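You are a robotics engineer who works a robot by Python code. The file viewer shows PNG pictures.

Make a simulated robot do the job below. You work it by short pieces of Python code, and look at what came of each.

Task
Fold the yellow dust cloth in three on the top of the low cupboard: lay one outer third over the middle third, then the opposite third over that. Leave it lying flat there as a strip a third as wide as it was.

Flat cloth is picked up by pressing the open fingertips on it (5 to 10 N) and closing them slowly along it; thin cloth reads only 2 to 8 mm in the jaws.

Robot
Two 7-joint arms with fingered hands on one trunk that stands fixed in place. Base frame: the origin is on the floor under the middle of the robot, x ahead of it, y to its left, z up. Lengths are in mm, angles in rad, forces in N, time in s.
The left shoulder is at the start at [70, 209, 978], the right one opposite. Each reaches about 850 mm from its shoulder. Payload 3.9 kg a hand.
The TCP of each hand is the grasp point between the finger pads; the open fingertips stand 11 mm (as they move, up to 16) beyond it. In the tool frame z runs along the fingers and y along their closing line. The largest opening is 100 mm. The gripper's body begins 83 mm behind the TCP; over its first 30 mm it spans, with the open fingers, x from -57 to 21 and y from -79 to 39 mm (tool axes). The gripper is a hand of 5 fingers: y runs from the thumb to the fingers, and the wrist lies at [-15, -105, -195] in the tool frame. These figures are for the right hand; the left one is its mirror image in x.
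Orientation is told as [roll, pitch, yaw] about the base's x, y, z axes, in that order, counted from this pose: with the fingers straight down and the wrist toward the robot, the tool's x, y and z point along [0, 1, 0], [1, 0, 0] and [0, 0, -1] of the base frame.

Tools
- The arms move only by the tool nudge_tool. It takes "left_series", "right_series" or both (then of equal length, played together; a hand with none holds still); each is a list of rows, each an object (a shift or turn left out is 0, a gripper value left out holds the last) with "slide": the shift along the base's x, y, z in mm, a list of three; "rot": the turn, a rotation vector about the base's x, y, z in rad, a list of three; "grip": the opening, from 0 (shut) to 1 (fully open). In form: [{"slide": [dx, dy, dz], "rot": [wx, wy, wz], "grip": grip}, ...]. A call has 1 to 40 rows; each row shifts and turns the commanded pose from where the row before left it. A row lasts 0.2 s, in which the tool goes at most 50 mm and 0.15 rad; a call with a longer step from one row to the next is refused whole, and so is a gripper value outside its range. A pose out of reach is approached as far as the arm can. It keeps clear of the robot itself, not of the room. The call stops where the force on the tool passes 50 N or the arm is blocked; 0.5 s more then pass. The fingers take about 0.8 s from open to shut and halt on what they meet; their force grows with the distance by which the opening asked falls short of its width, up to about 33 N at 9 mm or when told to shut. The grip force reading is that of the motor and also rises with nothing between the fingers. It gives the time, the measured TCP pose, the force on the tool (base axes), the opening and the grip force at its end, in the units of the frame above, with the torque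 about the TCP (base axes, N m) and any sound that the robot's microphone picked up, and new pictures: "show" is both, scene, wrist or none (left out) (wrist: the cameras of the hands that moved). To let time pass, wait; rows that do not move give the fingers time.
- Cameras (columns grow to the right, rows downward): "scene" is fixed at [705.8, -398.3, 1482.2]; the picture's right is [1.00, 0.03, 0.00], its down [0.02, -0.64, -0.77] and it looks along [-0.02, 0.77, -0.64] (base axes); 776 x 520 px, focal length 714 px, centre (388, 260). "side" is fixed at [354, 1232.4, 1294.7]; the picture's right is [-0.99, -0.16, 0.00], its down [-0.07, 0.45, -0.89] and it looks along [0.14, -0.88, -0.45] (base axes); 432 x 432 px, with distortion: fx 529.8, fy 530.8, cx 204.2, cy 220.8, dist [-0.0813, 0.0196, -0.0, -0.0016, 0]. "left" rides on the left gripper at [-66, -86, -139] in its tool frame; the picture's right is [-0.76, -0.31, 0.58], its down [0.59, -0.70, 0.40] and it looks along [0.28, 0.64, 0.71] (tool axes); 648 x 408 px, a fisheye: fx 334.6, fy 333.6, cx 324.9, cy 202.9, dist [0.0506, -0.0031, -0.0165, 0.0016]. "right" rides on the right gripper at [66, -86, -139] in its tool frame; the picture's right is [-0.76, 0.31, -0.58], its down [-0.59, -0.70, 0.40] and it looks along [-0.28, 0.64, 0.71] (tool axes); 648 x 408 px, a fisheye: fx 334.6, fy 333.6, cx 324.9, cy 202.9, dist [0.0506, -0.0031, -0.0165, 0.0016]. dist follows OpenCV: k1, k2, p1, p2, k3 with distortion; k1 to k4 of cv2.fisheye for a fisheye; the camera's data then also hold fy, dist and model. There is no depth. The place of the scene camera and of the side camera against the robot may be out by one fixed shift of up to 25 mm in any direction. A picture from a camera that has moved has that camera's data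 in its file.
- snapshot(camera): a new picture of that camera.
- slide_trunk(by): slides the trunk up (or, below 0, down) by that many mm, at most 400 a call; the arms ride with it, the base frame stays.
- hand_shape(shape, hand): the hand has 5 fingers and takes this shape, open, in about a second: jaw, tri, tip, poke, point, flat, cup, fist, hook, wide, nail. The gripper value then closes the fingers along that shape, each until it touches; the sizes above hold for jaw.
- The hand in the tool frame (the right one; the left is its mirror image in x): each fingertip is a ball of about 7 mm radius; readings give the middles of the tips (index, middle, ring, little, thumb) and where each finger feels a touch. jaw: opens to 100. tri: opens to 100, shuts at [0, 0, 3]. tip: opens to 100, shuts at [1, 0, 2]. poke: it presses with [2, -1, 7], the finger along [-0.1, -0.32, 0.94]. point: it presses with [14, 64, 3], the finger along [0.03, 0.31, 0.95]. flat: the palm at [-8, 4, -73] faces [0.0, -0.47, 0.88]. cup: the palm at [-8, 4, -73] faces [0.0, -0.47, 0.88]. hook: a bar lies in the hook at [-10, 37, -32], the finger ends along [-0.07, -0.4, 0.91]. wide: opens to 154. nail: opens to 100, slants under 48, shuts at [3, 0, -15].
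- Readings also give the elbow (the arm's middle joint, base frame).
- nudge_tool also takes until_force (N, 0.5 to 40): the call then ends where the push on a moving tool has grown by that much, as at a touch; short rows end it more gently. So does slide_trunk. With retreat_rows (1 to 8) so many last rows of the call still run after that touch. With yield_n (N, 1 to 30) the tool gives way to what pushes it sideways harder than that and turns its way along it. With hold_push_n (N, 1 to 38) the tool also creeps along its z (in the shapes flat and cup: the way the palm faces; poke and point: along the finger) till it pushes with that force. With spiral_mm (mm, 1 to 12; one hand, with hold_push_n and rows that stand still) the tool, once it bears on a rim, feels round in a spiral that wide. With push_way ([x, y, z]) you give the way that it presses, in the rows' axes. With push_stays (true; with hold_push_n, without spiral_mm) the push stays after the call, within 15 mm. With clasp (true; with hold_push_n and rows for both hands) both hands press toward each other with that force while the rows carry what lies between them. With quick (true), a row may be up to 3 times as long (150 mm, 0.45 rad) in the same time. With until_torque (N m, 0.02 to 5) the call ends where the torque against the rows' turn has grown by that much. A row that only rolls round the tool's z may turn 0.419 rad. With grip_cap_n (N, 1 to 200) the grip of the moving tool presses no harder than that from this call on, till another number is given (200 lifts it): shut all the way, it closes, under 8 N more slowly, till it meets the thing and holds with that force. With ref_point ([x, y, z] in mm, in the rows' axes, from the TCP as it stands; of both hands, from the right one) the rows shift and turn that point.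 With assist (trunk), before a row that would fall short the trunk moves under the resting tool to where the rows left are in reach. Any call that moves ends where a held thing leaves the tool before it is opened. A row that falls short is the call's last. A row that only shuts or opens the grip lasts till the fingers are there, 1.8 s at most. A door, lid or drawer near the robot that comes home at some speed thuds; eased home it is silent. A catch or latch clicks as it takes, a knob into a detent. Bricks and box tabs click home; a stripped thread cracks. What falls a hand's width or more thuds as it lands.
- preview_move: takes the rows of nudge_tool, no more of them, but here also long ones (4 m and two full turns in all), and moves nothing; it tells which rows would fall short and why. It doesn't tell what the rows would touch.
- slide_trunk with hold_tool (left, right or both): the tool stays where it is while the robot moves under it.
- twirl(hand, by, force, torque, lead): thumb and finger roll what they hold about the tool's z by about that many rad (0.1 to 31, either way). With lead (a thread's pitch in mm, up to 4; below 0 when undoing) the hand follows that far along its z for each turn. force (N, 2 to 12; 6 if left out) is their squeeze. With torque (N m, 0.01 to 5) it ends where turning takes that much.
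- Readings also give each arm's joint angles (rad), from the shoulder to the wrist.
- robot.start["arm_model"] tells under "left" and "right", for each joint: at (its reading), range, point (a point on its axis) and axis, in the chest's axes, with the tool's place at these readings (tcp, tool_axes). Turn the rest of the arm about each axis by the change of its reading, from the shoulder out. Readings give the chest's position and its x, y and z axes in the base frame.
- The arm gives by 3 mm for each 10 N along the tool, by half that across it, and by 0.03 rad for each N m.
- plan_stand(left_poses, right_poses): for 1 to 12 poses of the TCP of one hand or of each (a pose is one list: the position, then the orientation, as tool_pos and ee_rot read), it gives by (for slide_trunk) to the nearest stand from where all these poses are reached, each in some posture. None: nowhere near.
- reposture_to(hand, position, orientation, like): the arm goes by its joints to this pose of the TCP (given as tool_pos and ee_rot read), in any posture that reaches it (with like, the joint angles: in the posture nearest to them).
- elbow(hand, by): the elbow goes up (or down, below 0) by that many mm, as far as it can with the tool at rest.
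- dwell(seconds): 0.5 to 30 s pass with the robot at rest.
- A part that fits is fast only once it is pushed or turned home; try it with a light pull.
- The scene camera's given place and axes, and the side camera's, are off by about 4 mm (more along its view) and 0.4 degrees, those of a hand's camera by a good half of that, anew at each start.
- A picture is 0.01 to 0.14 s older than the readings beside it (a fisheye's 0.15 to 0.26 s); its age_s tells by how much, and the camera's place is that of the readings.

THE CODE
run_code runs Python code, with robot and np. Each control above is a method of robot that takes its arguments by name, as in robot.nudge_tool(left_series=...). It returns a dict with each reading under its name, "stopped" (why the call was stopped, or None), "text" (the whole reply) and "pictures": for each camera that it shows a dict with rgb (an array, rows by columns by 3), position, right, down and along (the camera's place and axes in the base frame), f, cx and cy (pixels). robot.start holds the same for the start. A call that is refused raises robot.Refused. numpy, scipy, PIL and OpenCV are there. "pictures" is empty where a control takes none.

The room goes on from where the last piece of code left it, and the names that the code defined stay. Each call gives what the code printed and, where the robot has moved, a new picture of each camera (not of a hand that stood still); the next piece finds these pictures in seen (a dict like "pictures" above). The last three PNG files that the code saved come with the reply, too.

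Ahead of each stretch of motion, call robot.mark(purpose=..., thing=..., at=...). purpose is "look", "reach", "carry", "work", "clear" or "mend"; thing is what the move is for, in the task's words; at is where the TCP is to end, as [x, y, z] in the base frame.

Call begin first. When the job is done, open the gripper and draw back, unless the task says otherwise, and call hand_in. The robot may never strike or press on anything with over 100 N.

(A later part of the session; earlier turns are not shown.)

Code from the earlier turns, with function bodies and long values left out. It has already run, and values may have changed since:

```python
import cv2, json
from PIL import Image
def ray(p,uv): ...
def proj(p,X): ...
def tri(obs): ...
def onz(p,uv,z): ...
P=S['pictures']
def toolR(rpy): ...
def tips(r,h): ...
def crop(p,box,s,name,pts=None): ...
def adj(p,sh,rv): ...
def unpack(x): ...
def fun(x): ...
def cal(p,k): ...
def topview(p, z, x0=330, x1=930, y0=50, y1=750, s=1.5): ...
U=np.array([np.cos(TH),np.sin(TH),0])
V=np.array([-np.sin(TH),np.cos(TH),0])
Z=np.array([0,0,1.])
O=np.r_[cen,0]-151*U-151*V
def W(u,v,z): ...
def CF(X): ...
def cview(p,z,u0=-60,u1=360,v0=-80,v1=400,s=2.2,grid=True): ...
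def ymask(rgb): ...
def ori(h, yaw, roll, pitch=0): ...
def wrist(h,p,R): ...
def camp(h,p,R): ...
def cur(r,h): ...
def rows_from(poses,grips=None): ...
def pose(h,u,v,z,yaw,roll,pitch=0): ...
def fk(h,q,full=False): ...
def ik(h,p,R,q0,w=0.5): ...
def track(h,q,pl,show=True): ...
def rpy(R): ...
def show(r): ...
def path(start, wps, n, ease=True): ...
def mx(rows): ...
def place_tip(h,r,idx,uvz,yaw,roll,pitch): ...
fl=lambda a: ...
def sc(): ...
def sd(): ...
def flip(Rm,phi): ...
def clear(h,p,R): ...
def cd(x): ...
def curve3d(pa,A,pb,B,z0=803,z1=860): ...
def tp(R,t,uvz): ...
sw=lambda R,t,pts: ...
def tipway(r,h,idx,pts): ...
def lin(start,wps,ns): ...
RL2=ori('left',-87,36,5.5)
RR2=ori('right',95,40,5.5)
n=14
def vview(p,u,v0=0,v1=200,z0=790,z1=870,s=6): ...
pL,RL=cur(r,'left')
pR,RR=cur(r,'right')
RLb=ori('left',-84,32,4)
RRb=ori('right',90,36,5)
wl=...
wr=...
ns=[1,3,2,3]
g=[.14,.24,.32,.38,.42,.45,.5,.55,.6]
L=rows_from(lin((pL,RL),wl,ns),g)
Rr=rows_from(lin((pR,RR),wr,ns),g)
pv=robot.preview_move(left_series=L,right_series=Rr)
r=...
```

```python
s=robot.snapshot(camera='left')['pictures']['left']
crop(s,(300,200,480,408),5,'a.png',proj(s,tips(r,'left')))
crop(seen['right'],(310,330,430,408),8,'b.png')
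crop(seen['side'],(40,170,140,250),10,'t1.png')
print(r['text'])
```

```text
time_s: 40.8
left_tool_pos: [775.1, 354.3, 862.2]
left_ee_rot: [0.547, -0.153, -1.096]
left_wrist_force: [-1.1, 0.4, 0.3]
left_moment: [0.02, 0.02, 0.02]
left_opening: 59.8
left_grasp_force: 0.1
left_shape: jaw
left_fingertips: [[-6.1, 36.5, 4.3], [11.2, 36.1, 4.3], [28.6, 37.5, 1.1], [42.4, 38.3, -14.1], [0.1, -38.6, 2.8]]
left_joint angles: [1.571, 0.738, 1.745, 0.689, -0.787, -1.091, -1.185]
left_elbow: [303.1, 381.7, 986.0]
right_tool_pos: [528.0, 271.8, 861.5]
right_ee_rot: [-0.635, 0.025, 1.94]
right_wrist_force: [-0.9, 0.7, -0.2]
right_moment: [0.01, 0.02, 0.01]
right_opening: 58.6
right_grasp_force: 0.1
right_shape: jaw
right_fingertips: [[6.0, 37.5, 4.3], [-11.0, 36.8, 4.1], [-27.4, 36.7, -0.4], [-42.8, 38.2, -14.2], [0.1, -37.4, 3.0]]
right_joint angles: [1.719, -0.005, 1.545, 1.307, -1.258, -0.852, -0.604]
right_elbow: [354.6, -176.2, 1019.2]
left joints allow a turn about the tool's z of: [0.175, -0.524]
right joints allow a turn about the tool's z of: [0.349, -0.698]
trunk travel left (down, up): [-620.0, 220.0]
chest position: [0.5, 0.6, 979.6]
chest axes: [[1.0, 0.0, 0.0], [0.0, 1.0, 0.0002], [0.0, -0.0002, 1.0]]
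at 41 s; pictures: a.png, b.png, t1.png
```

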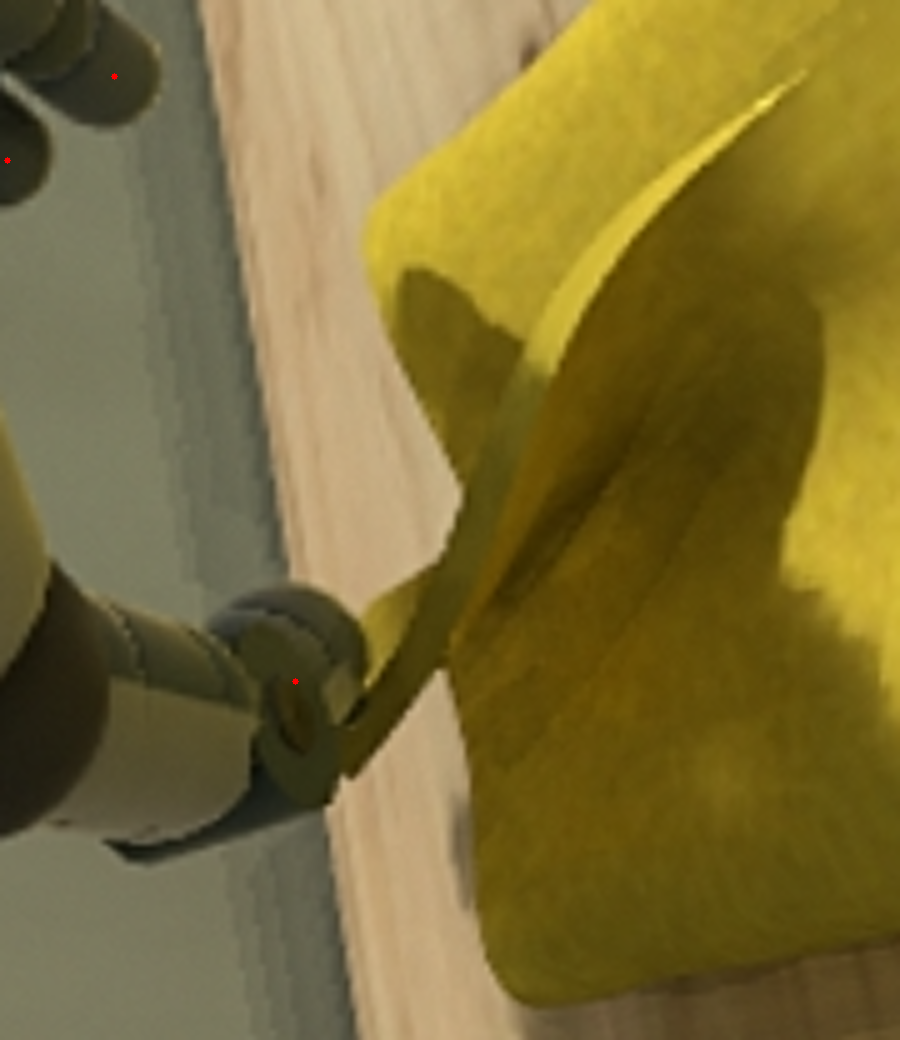

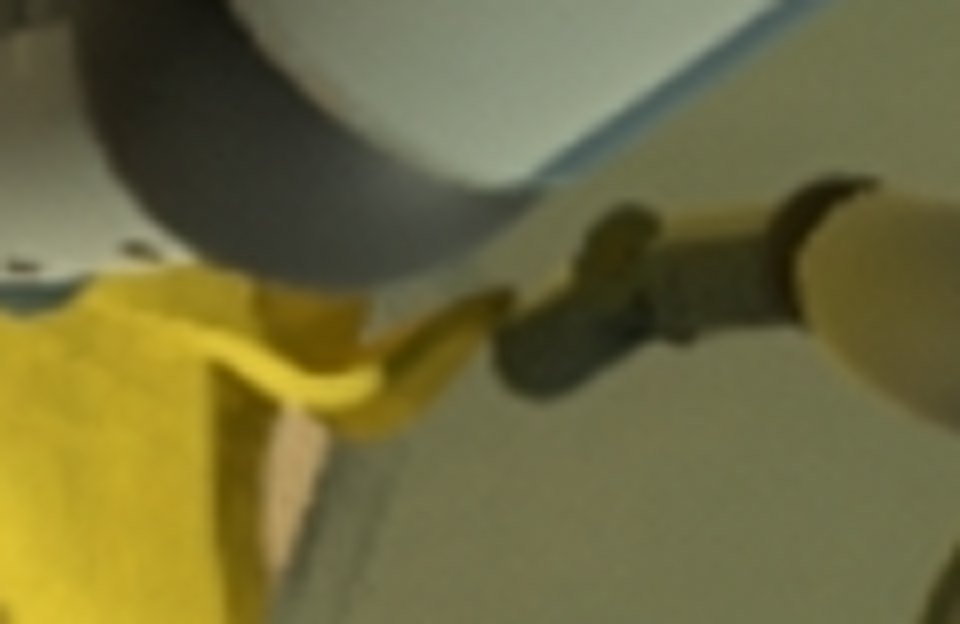

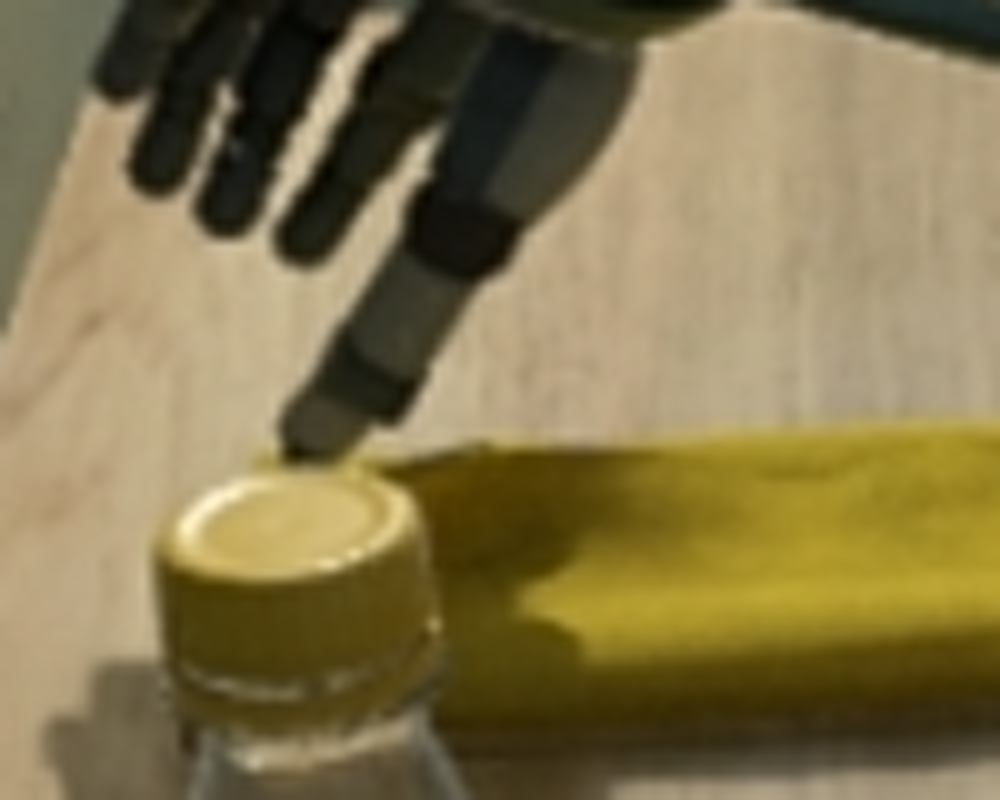

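```python
pL,RL=cur(r,'left')
robot.mark(purpose='clear',thing='yellow dust cloth: free the far corner of the second flap',at=fl(pL-22*V+24*Z-4*U))
L=rows_from(path((pL,RL),[(pL-8*V+14*Z-1*U,RL),(pL-22*V+24*Z-4*U,RL)],5))
r=robot.nudge_tool(left_series=L,show='both');show(r)
crop(r['pictures']['scene'],(200,200,500,380),4,'a.png')
```

```text
t 42.3 stopped None
left tcp [282.14  36.91 886.1 ] F [-0.2, -0.2, -0.6] open 60.0 gf 0.1 q [1.625, 0.709, 1.71, 0.707, -0.808, -1.093, -1.114]
   tips [[283.1, -0.3, 884.9], [297.6, 3.0, 893.7], [310.7, 4.8, 905.6], [314.3, 7.5, 925.6], [279.6, 74.7, 877.9]]
right tcp [ 26.53  73.05 861.5 ] F [-0.8, -0.2, -0.2] open 58.6 gf 0.0 q [1.719, -0.005, 1.545, 1.309, -1.258, -0.85, -0.604]
   tips [[24.2, 110.4, 853.6], [37.8, 109.9, 863.8], [48.3, 110.1, 877.2], [52.6, 113.4, 896.4], [28.2, 35.6, 859.9]]
{'chest position': [0.5, 0.7, 979.6]}
at 42 s; pictures: scene, left, side, a.png
```

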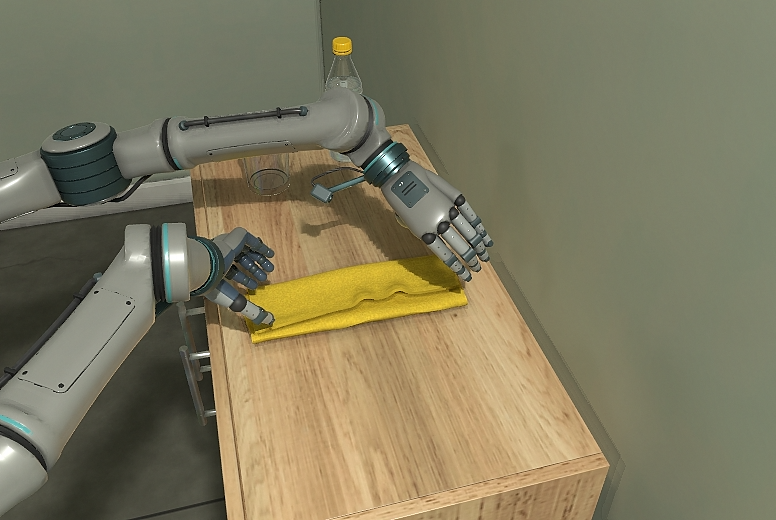

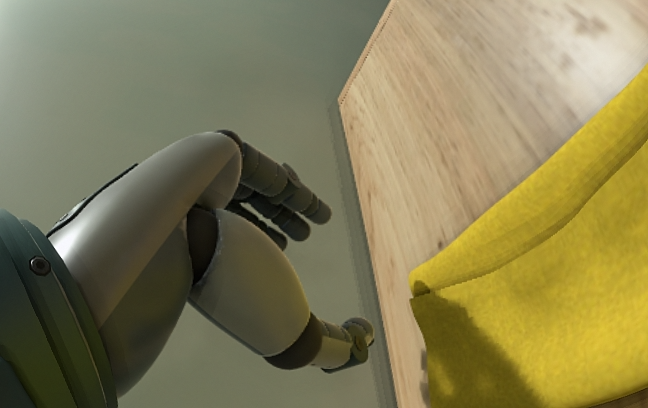

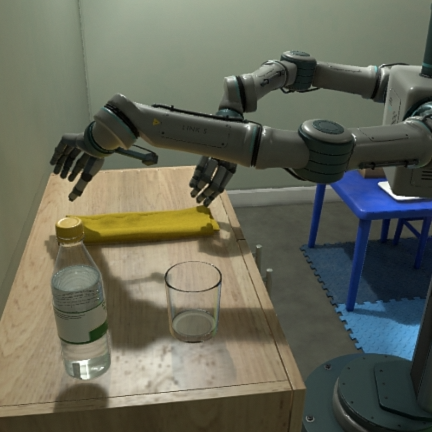

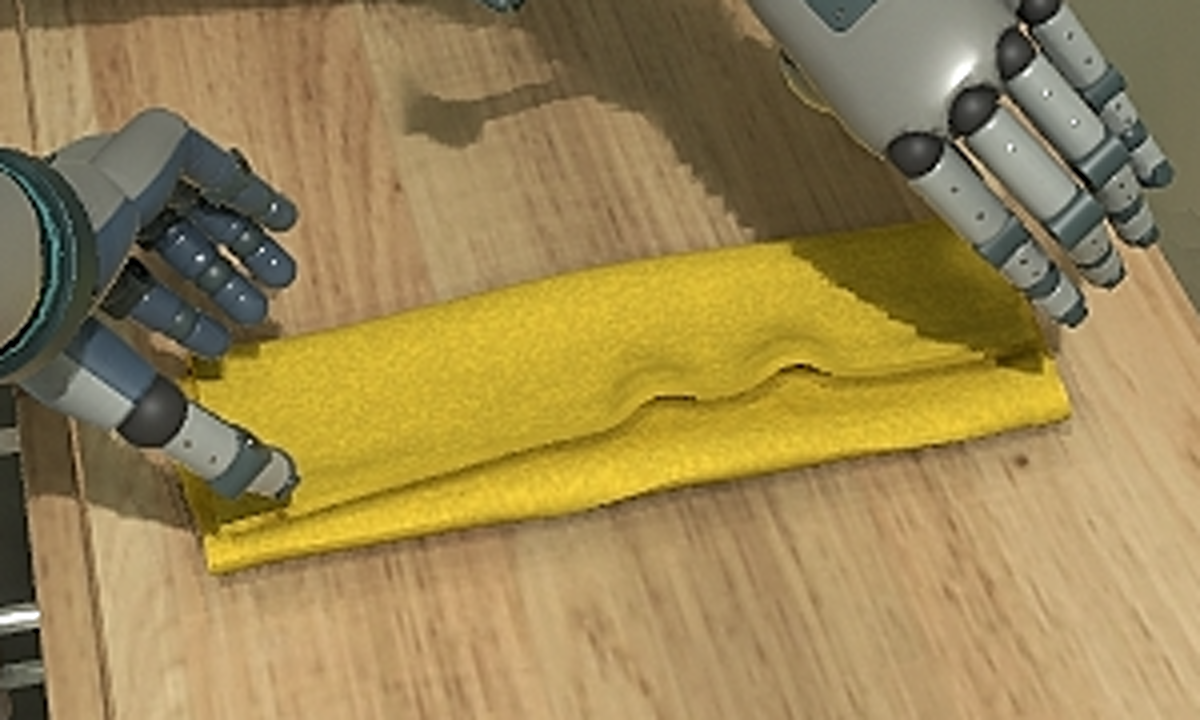

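```python
pR_=robot.snapshot(camera='right')['pictures']['right']
Image.fromarray(cview(sc(),816,v0=-20,v1=220,u0=-30,u1=340,s=2.8)).save('t1.png')
crop(pR_,(180,140,400,408),4,'a.png')
crop(seen['side'],(50,190,250,260),6,'b.png')
A=[(200+x/4-.4,200+y/4-.4) for x,y in[(500,452),(600,426),(640,403),(675,393),(730,392),(765,378),(795,364),(840,371),(900,367),(985,355)]]
B=[(409,297),(430,292),(460,283),(490,272),(520,256),(550,236),(575,212),(595,190),(620,166),(647,140)]
curve3d(sc(),A,seen['left'],B)
```

```text
[109.7  74.9 808.5] 82.3
[142.7  65.  819. ] 5.9
[157.3  65.6 824.5] 0.4
[169.7  65.3 825.5] 0.8
[189.2  64.6 820.5] 0.6
[202.5  66.2 821.5] 0.7
[213.5  66.3 824.5] 0.7
[228.6  62.3 820. ] 0.2
[249.3  58.2 819. ] 0.6
[278.  51. 822.] 0.5
at 42 s; pictures: t1.png, a.png, b.png
```

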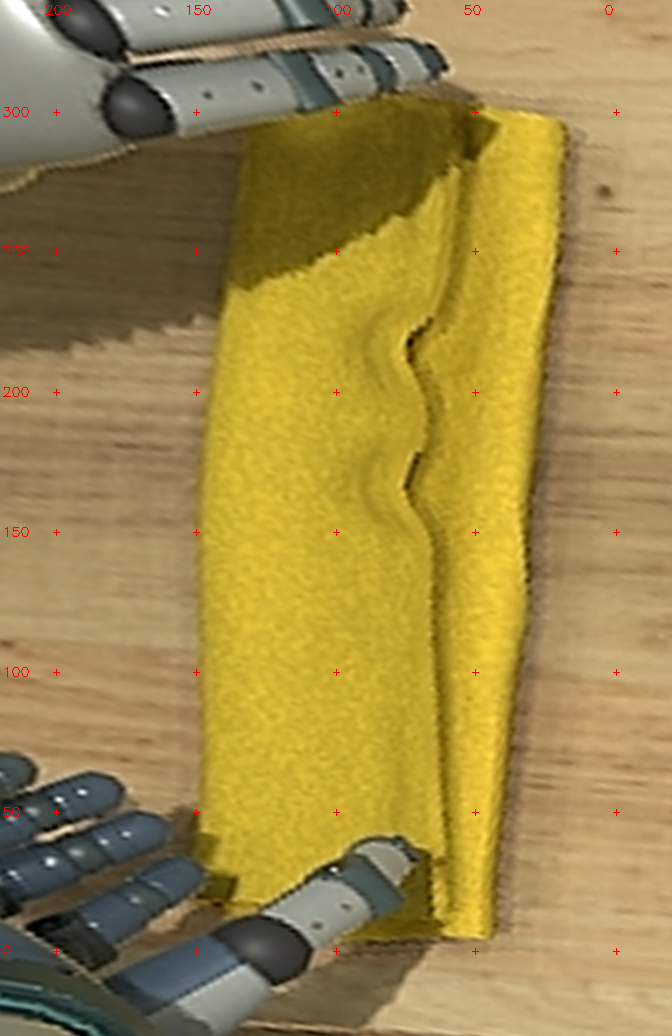

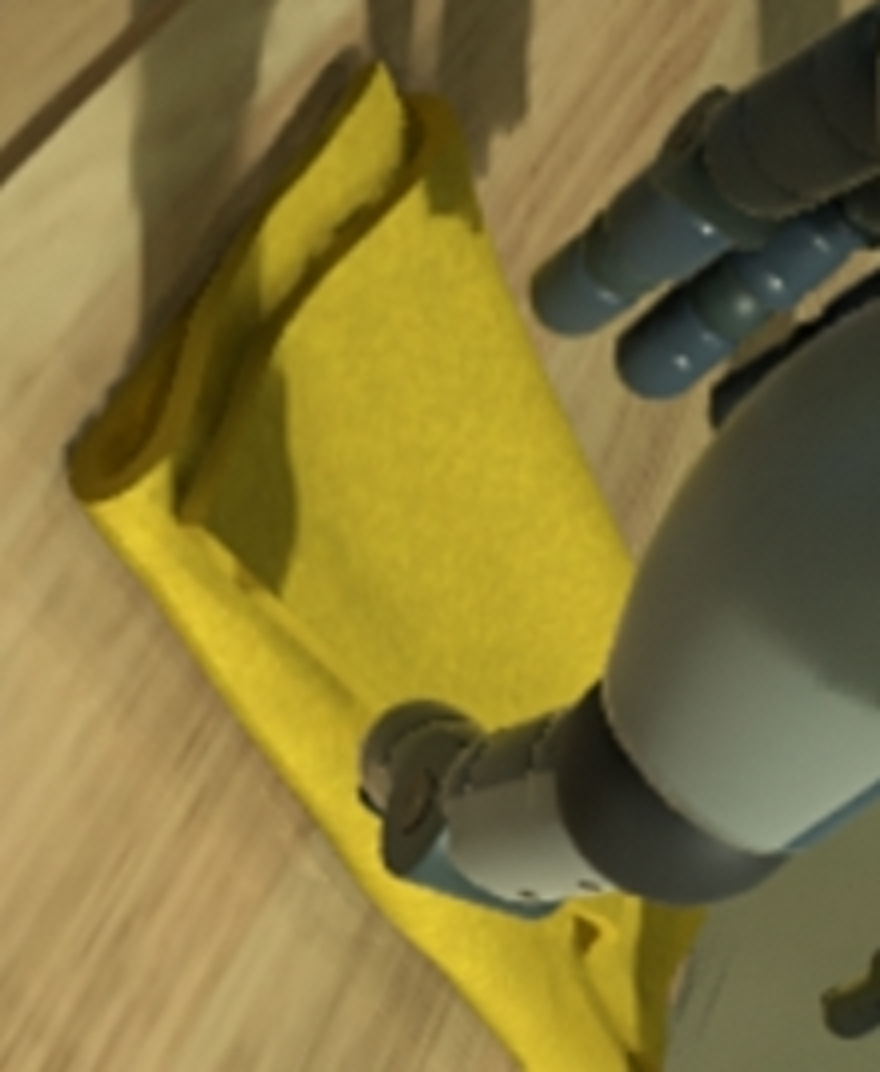

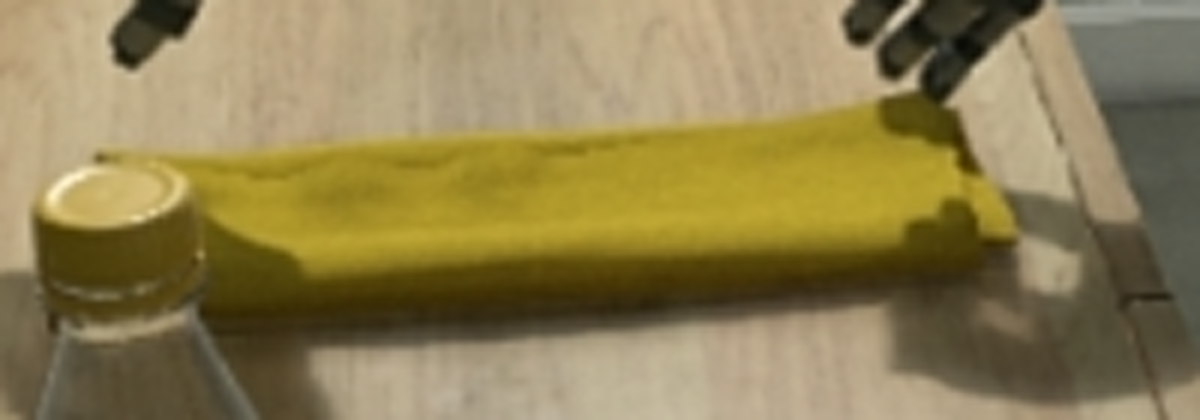

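```python
views={'scene':sc(),'side':sd(),'left':seen['left'],'left_prev':s,'right':pR_}
cols={'scene':(255,0,0),'side':(0,150,0),'left':(0,0,255),'left_prev':(0,180,255),'right':(0,0,0)}
ims=[]
for uu in(30,100,170,235,280):
    vs=np.arange(180,0,-.25);zs=np.arange(850,790,-.25);A_,B_=np.meshgrid(zs,vs,indexing='ij')
    X=O+uu*U+B_.reshape(-1,1)*V+A_.reshape(-1,1)*Z
    im=np.full(A_.shape+(3,),255,np.uint8)
    for k,p in views.items():
        uv=proj(p,X).astype(np.float32)
        c=cv2.remap(p['rgb'],uv[:,0].reshape(A_.shape),uv[:,1].reshape(A_.shape),cv2.INTER_LINEAR).astype(float)+1
        m=((c[...,2]/c[...,1]<0.42)&(c[...,0]>35)).astype(np.uint8)
        m=cv2.morphologyEx(m,cv2.MORPH_OPEN,np.ones((5,5)));e=cv2.morphologyEx(m,cv2.MORPH_GRADIENT,np.ones((2,2)))>0
        im[e]=cols[k]
    for z in range(800,850,10):
        cv2.putText(im,str(z),(2,(850-z)*4+4),0,.4,(120,120,120),1)
        for v in range(20,180,20): cv2.drawMarker(im,((180-v)*4,(850-z)*4),(150,150,150),cv2.MARKER_CROSS,5,1)
    for v in range(20,180,20): cv2.putText(im,str(v),((180-v)*4-12,12),0,.4,(120,120,120),1)
    cv2.putText(im,f'u={uu}',(640,30),0,.6,(0,0,0),1);im[-1]=0;ims.append(im)
Image.fromarray(np.vstack(ims)).save('t1.png')
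```

```text
at 42 s; pictures: t1.png
```

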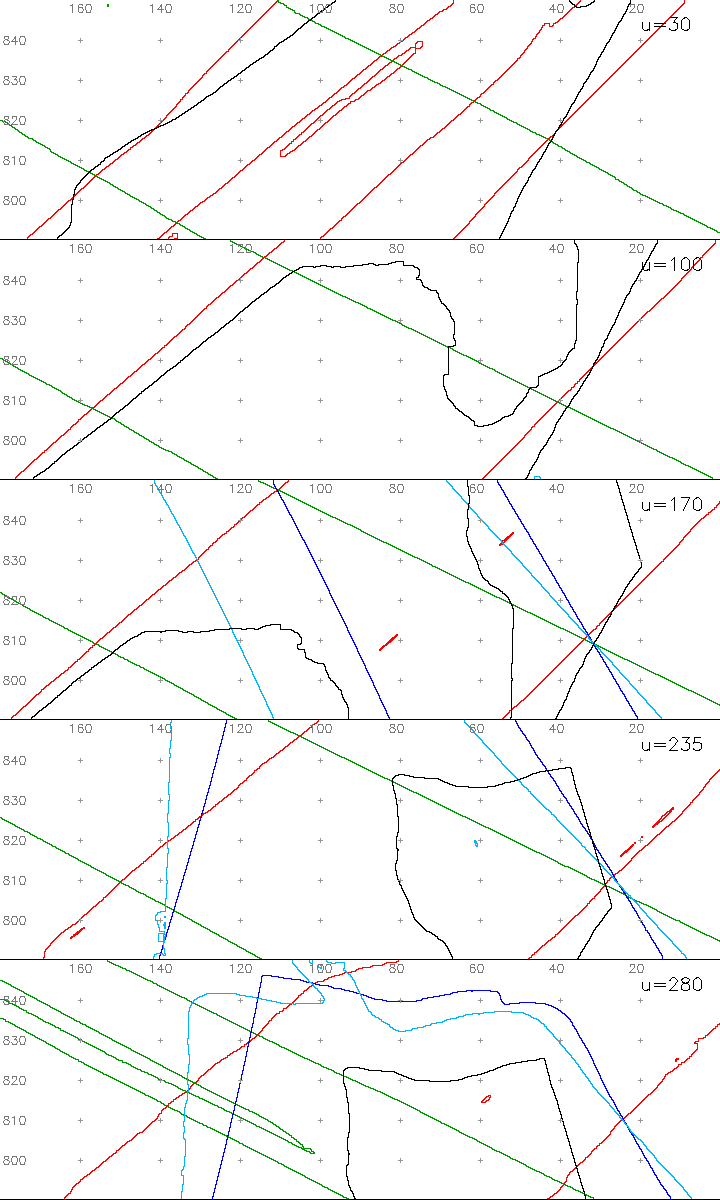

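```python
wl=[(W(240,70,945),ori('left',-72,28,6)),(W(90,200,1020),ori('left',-40,15,3))]
wr=[(W(5,50,915),ori('right',82,31,0)),(W(-70,-50,990),ori('right',60,18,0))]
n=11
g=list(np.interp(np.arange(1,n+1),[0,6,n],[0.6,1,1]))
L=rows_from(path(cur(r,'left'),wl,n),g);Rr=rows_from(path(cur(r,'right'),wr,n),g);print(mx(L),mx(Rr))
pv=robot.preview_move(left_series=L,right_series=Rr);print(pv['text'])
if 'every row is in reach' in pv['text']:
    robot.mark(purpose='clear',thing='yellow dust cloth',at=fl(wl[-1][0]))
    r=robot.nudge_tool(left_series=L,right_series=Rr,show='both');show(r)
    pc=r['pictures']
    crop(pc['scene'],(200,200,500,380),4,'a.png')
    Image.fromarray(cview(cal(pc['scene'],'scene'),814,v0=-20,v1=220,u0=-30,u1=340,s=2.8)).save('t1.png')
```

```text
(np.float64(34.98859025221071), np.float64(0.09814209746627217)) (np.float64(24.769312359205436), np.float64(0.07678455543579508))
every row is in reach
left fingertips at the last pose, as now bent (base frame): [[575.0, 397.0, 1017.0], [579.0, 413.0, 1021.0], [585.0, 427.0, 1029.0], [589.0, 436.0, 1047.0], [506.0, 427.0, 1015.0]]
right fingertips at the last pose, as now bent (base frame): [[486.0, 160.0, 985.0], [502.0, 158.0, 990.0], [516.0, 156.0, 999.0], [527.0, 156.0, 1017.0], [479.0, 86.0, 988.0]]
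t 44.9 stopped None
left tcp [  87.77  201.63 1019.8 ] F [-0.1, 0.4, -0.3] open 99.8 gf 0.1 q [2.262, 1.368, 1.445, 1.66, -1.079, -1.665, 0.384]
   tips [[126.5, 161.3, 1020.9], [139.3, 175.1, 1023.0], [149.1, 185.6, 1030.1], [150.7, 195.7, 1053.9], [44.3, 238.6, 1013.1]]
right tcp [-66.49 -50.14 991.5 ] F [-0.3, -0.1, 0.0] open 99.9 gf 0.1 q [2.138, 0.374, 1.524, 1.644, -0.911, -1.185, 0.147]
   tips [[-43.5, 0.7, 990.2], [-27.6, -6.2, 991.0], [-14.4, -13.4, 999.6], [-10.5, -21.4, 1024.5], [-94.4, -101.2, 989.2]]
{'chest position': [0.9, -0.1, 977.1]}
at 45 s; pictures: scene, right, left, side, a.png, t1.png
```

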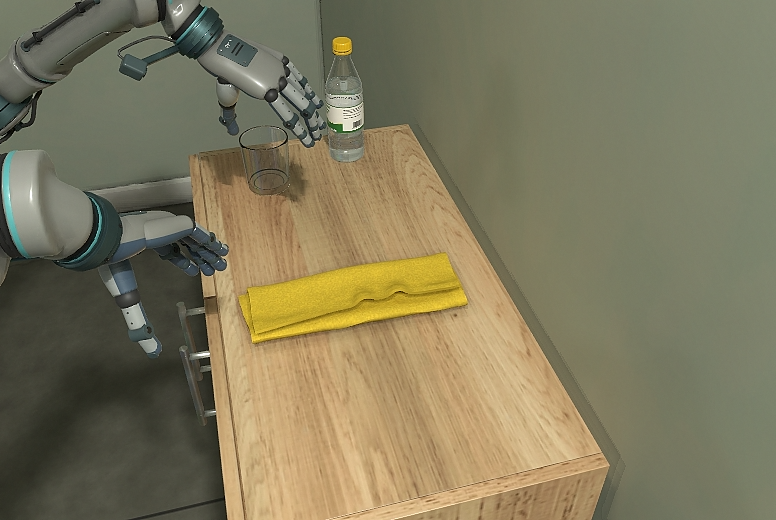

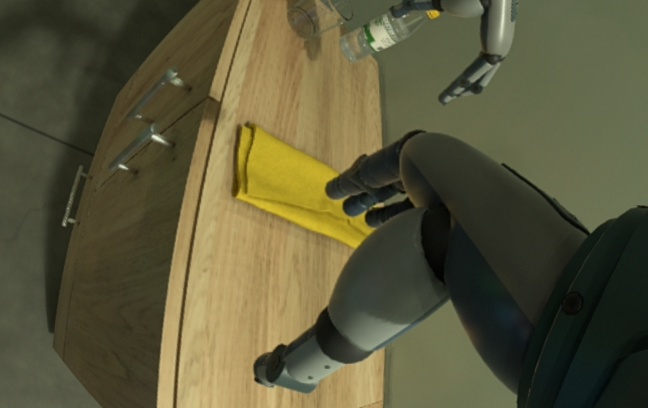

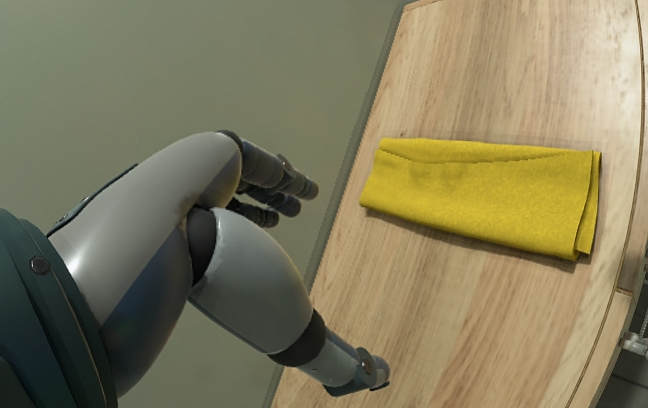

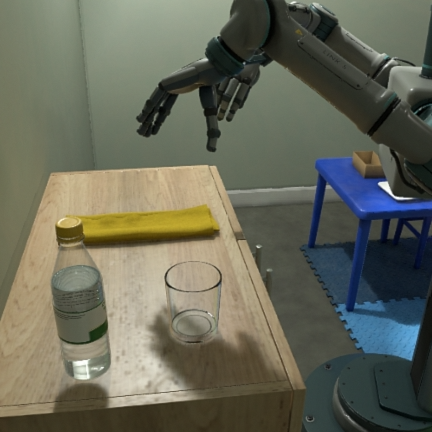

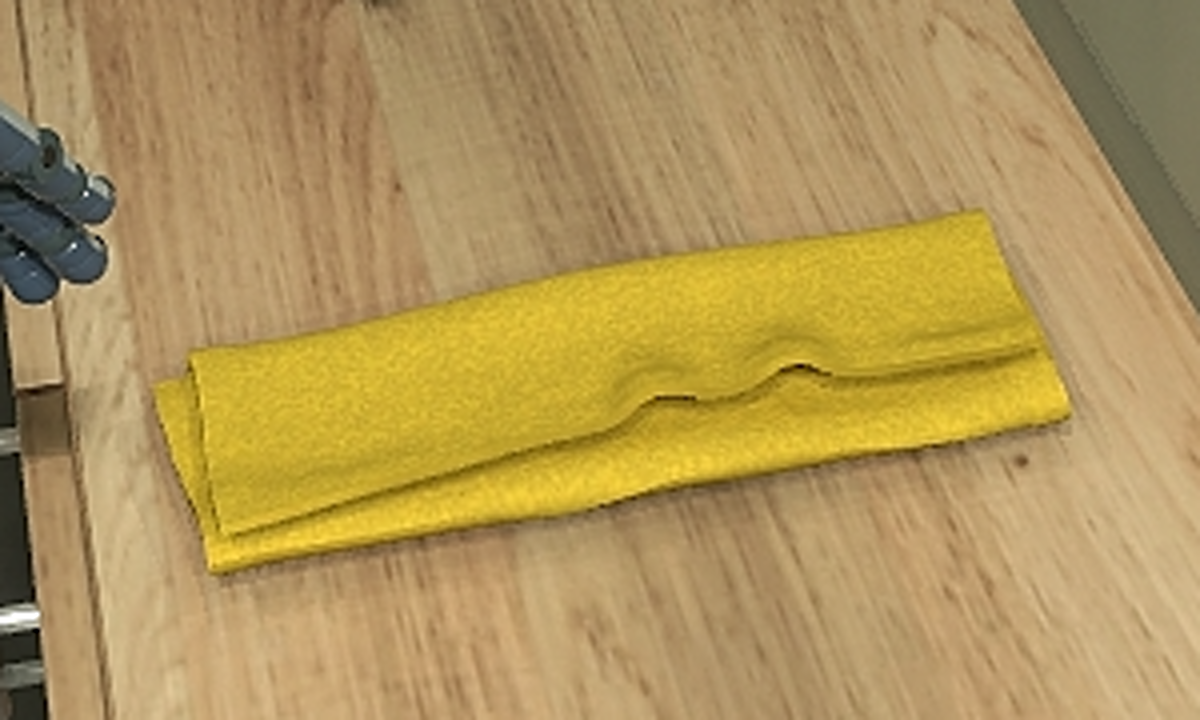

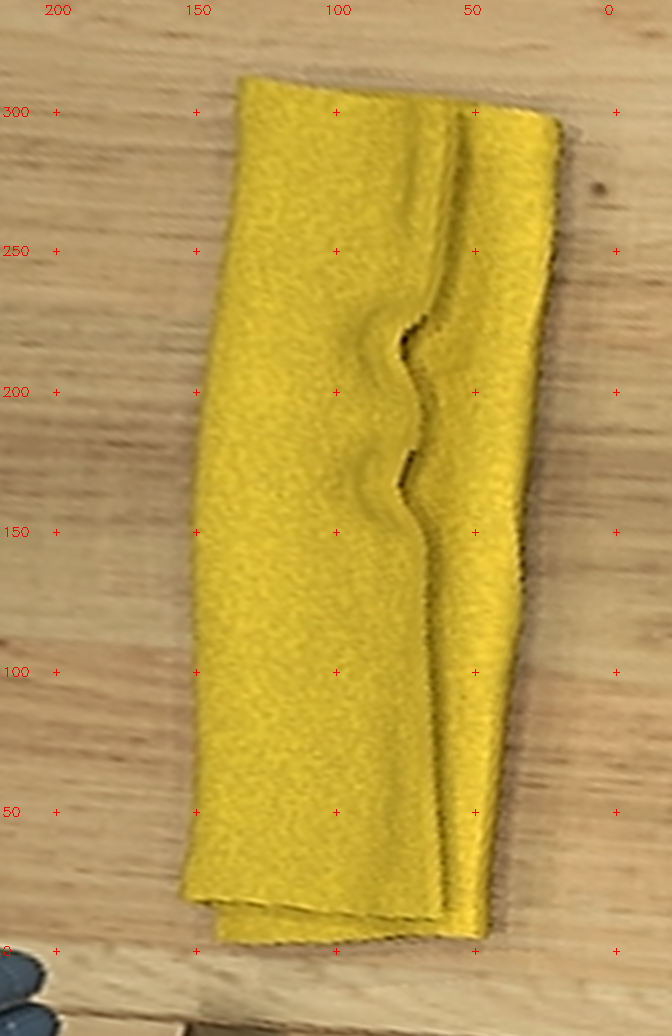

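```python
im=cview(seen['left'],811,v0=-20,v1=220,u0=-30,u1=340,s=2.8,grid=False);Image.fromarray(im).save('t1.png')
f=im.astype(float)+1;m=cv2.morphologyEx(((f[...,2]/f[...,1]<0.38)&(f[...,0]>35)).astype(np.uint8),cv2.MORPH_OPEN,np.ones((5,5)))
for uu in(30,80,130,180,230,280):
    c=np.nonzero(m[int((340-uu)*2.8)])[0];print(uu,'width',round((c.max()-c.min())/2.8,1))
c=np.nonzero(m[:,int((220-85)*2.8)])[0];print('length',(c.max()-c.min())/2.8)
a=np.hstack([P['side']['rgb'][200:400,30:250],seen['side']['rgb'][200:400,30:250]])
Image.fromarray(cv2.resize(a,None,fx=3,fy=3,interpolation=cv2.INTER_CUBIC)).save('a.png')
```

```text
30 width 102.9
80 width 105.7
130 width 106.8
180 width 108.6
230 width 109.3
280 width 105.4
length 303.92857142857144
at 45 s; pictures: t1.png, a.png
```

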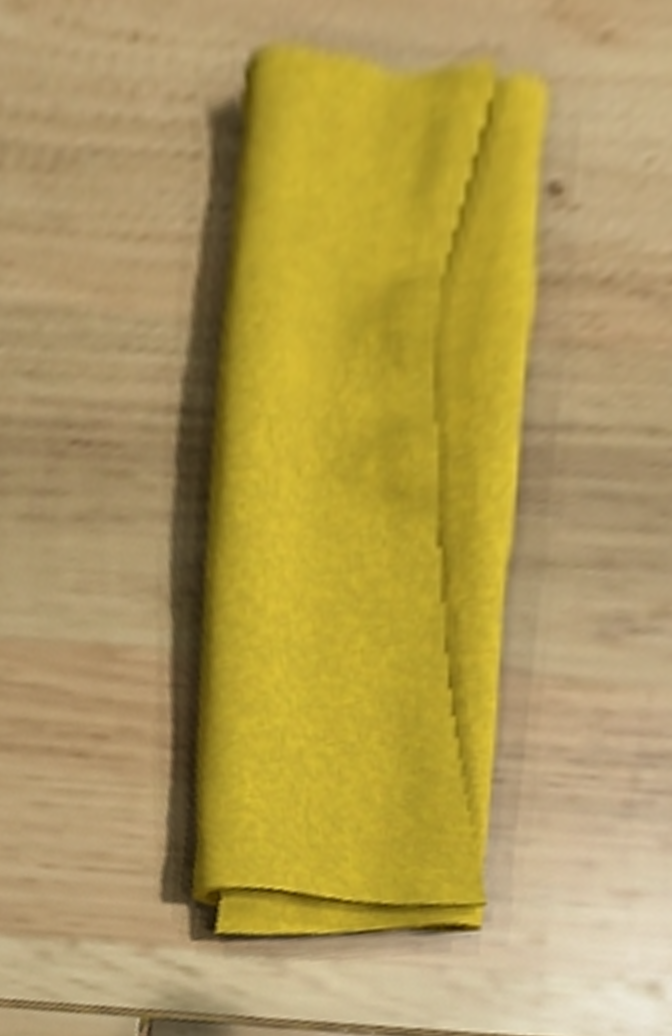

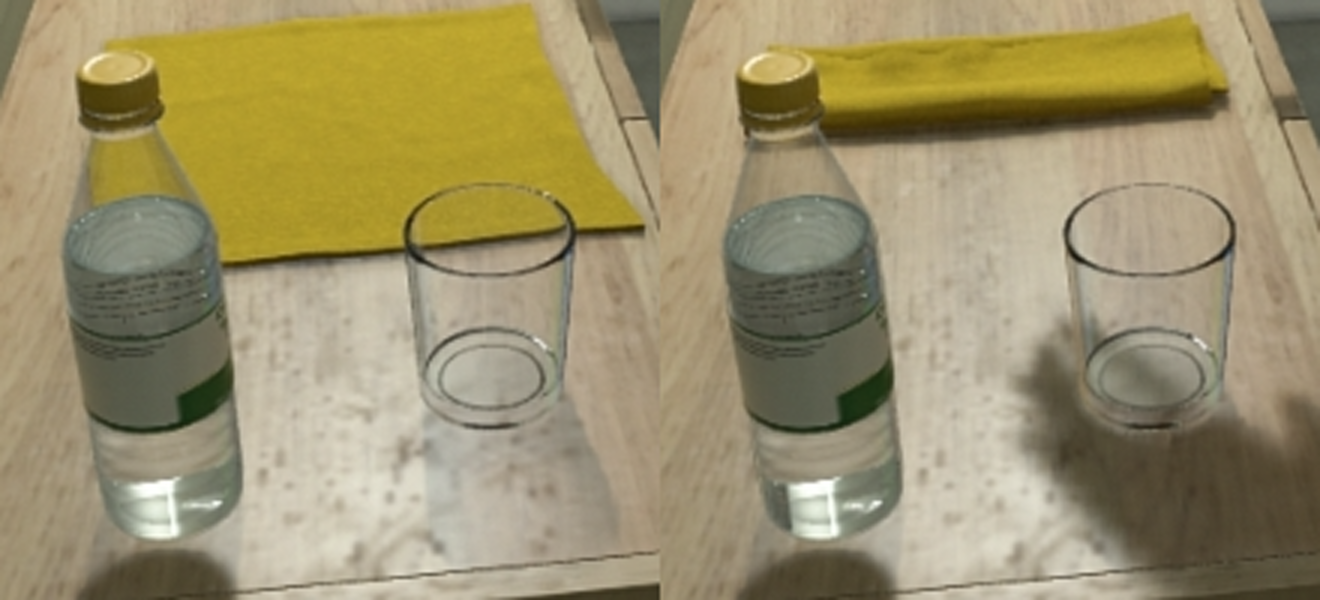

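Request:
hand_in()

```text
Handed in.
```

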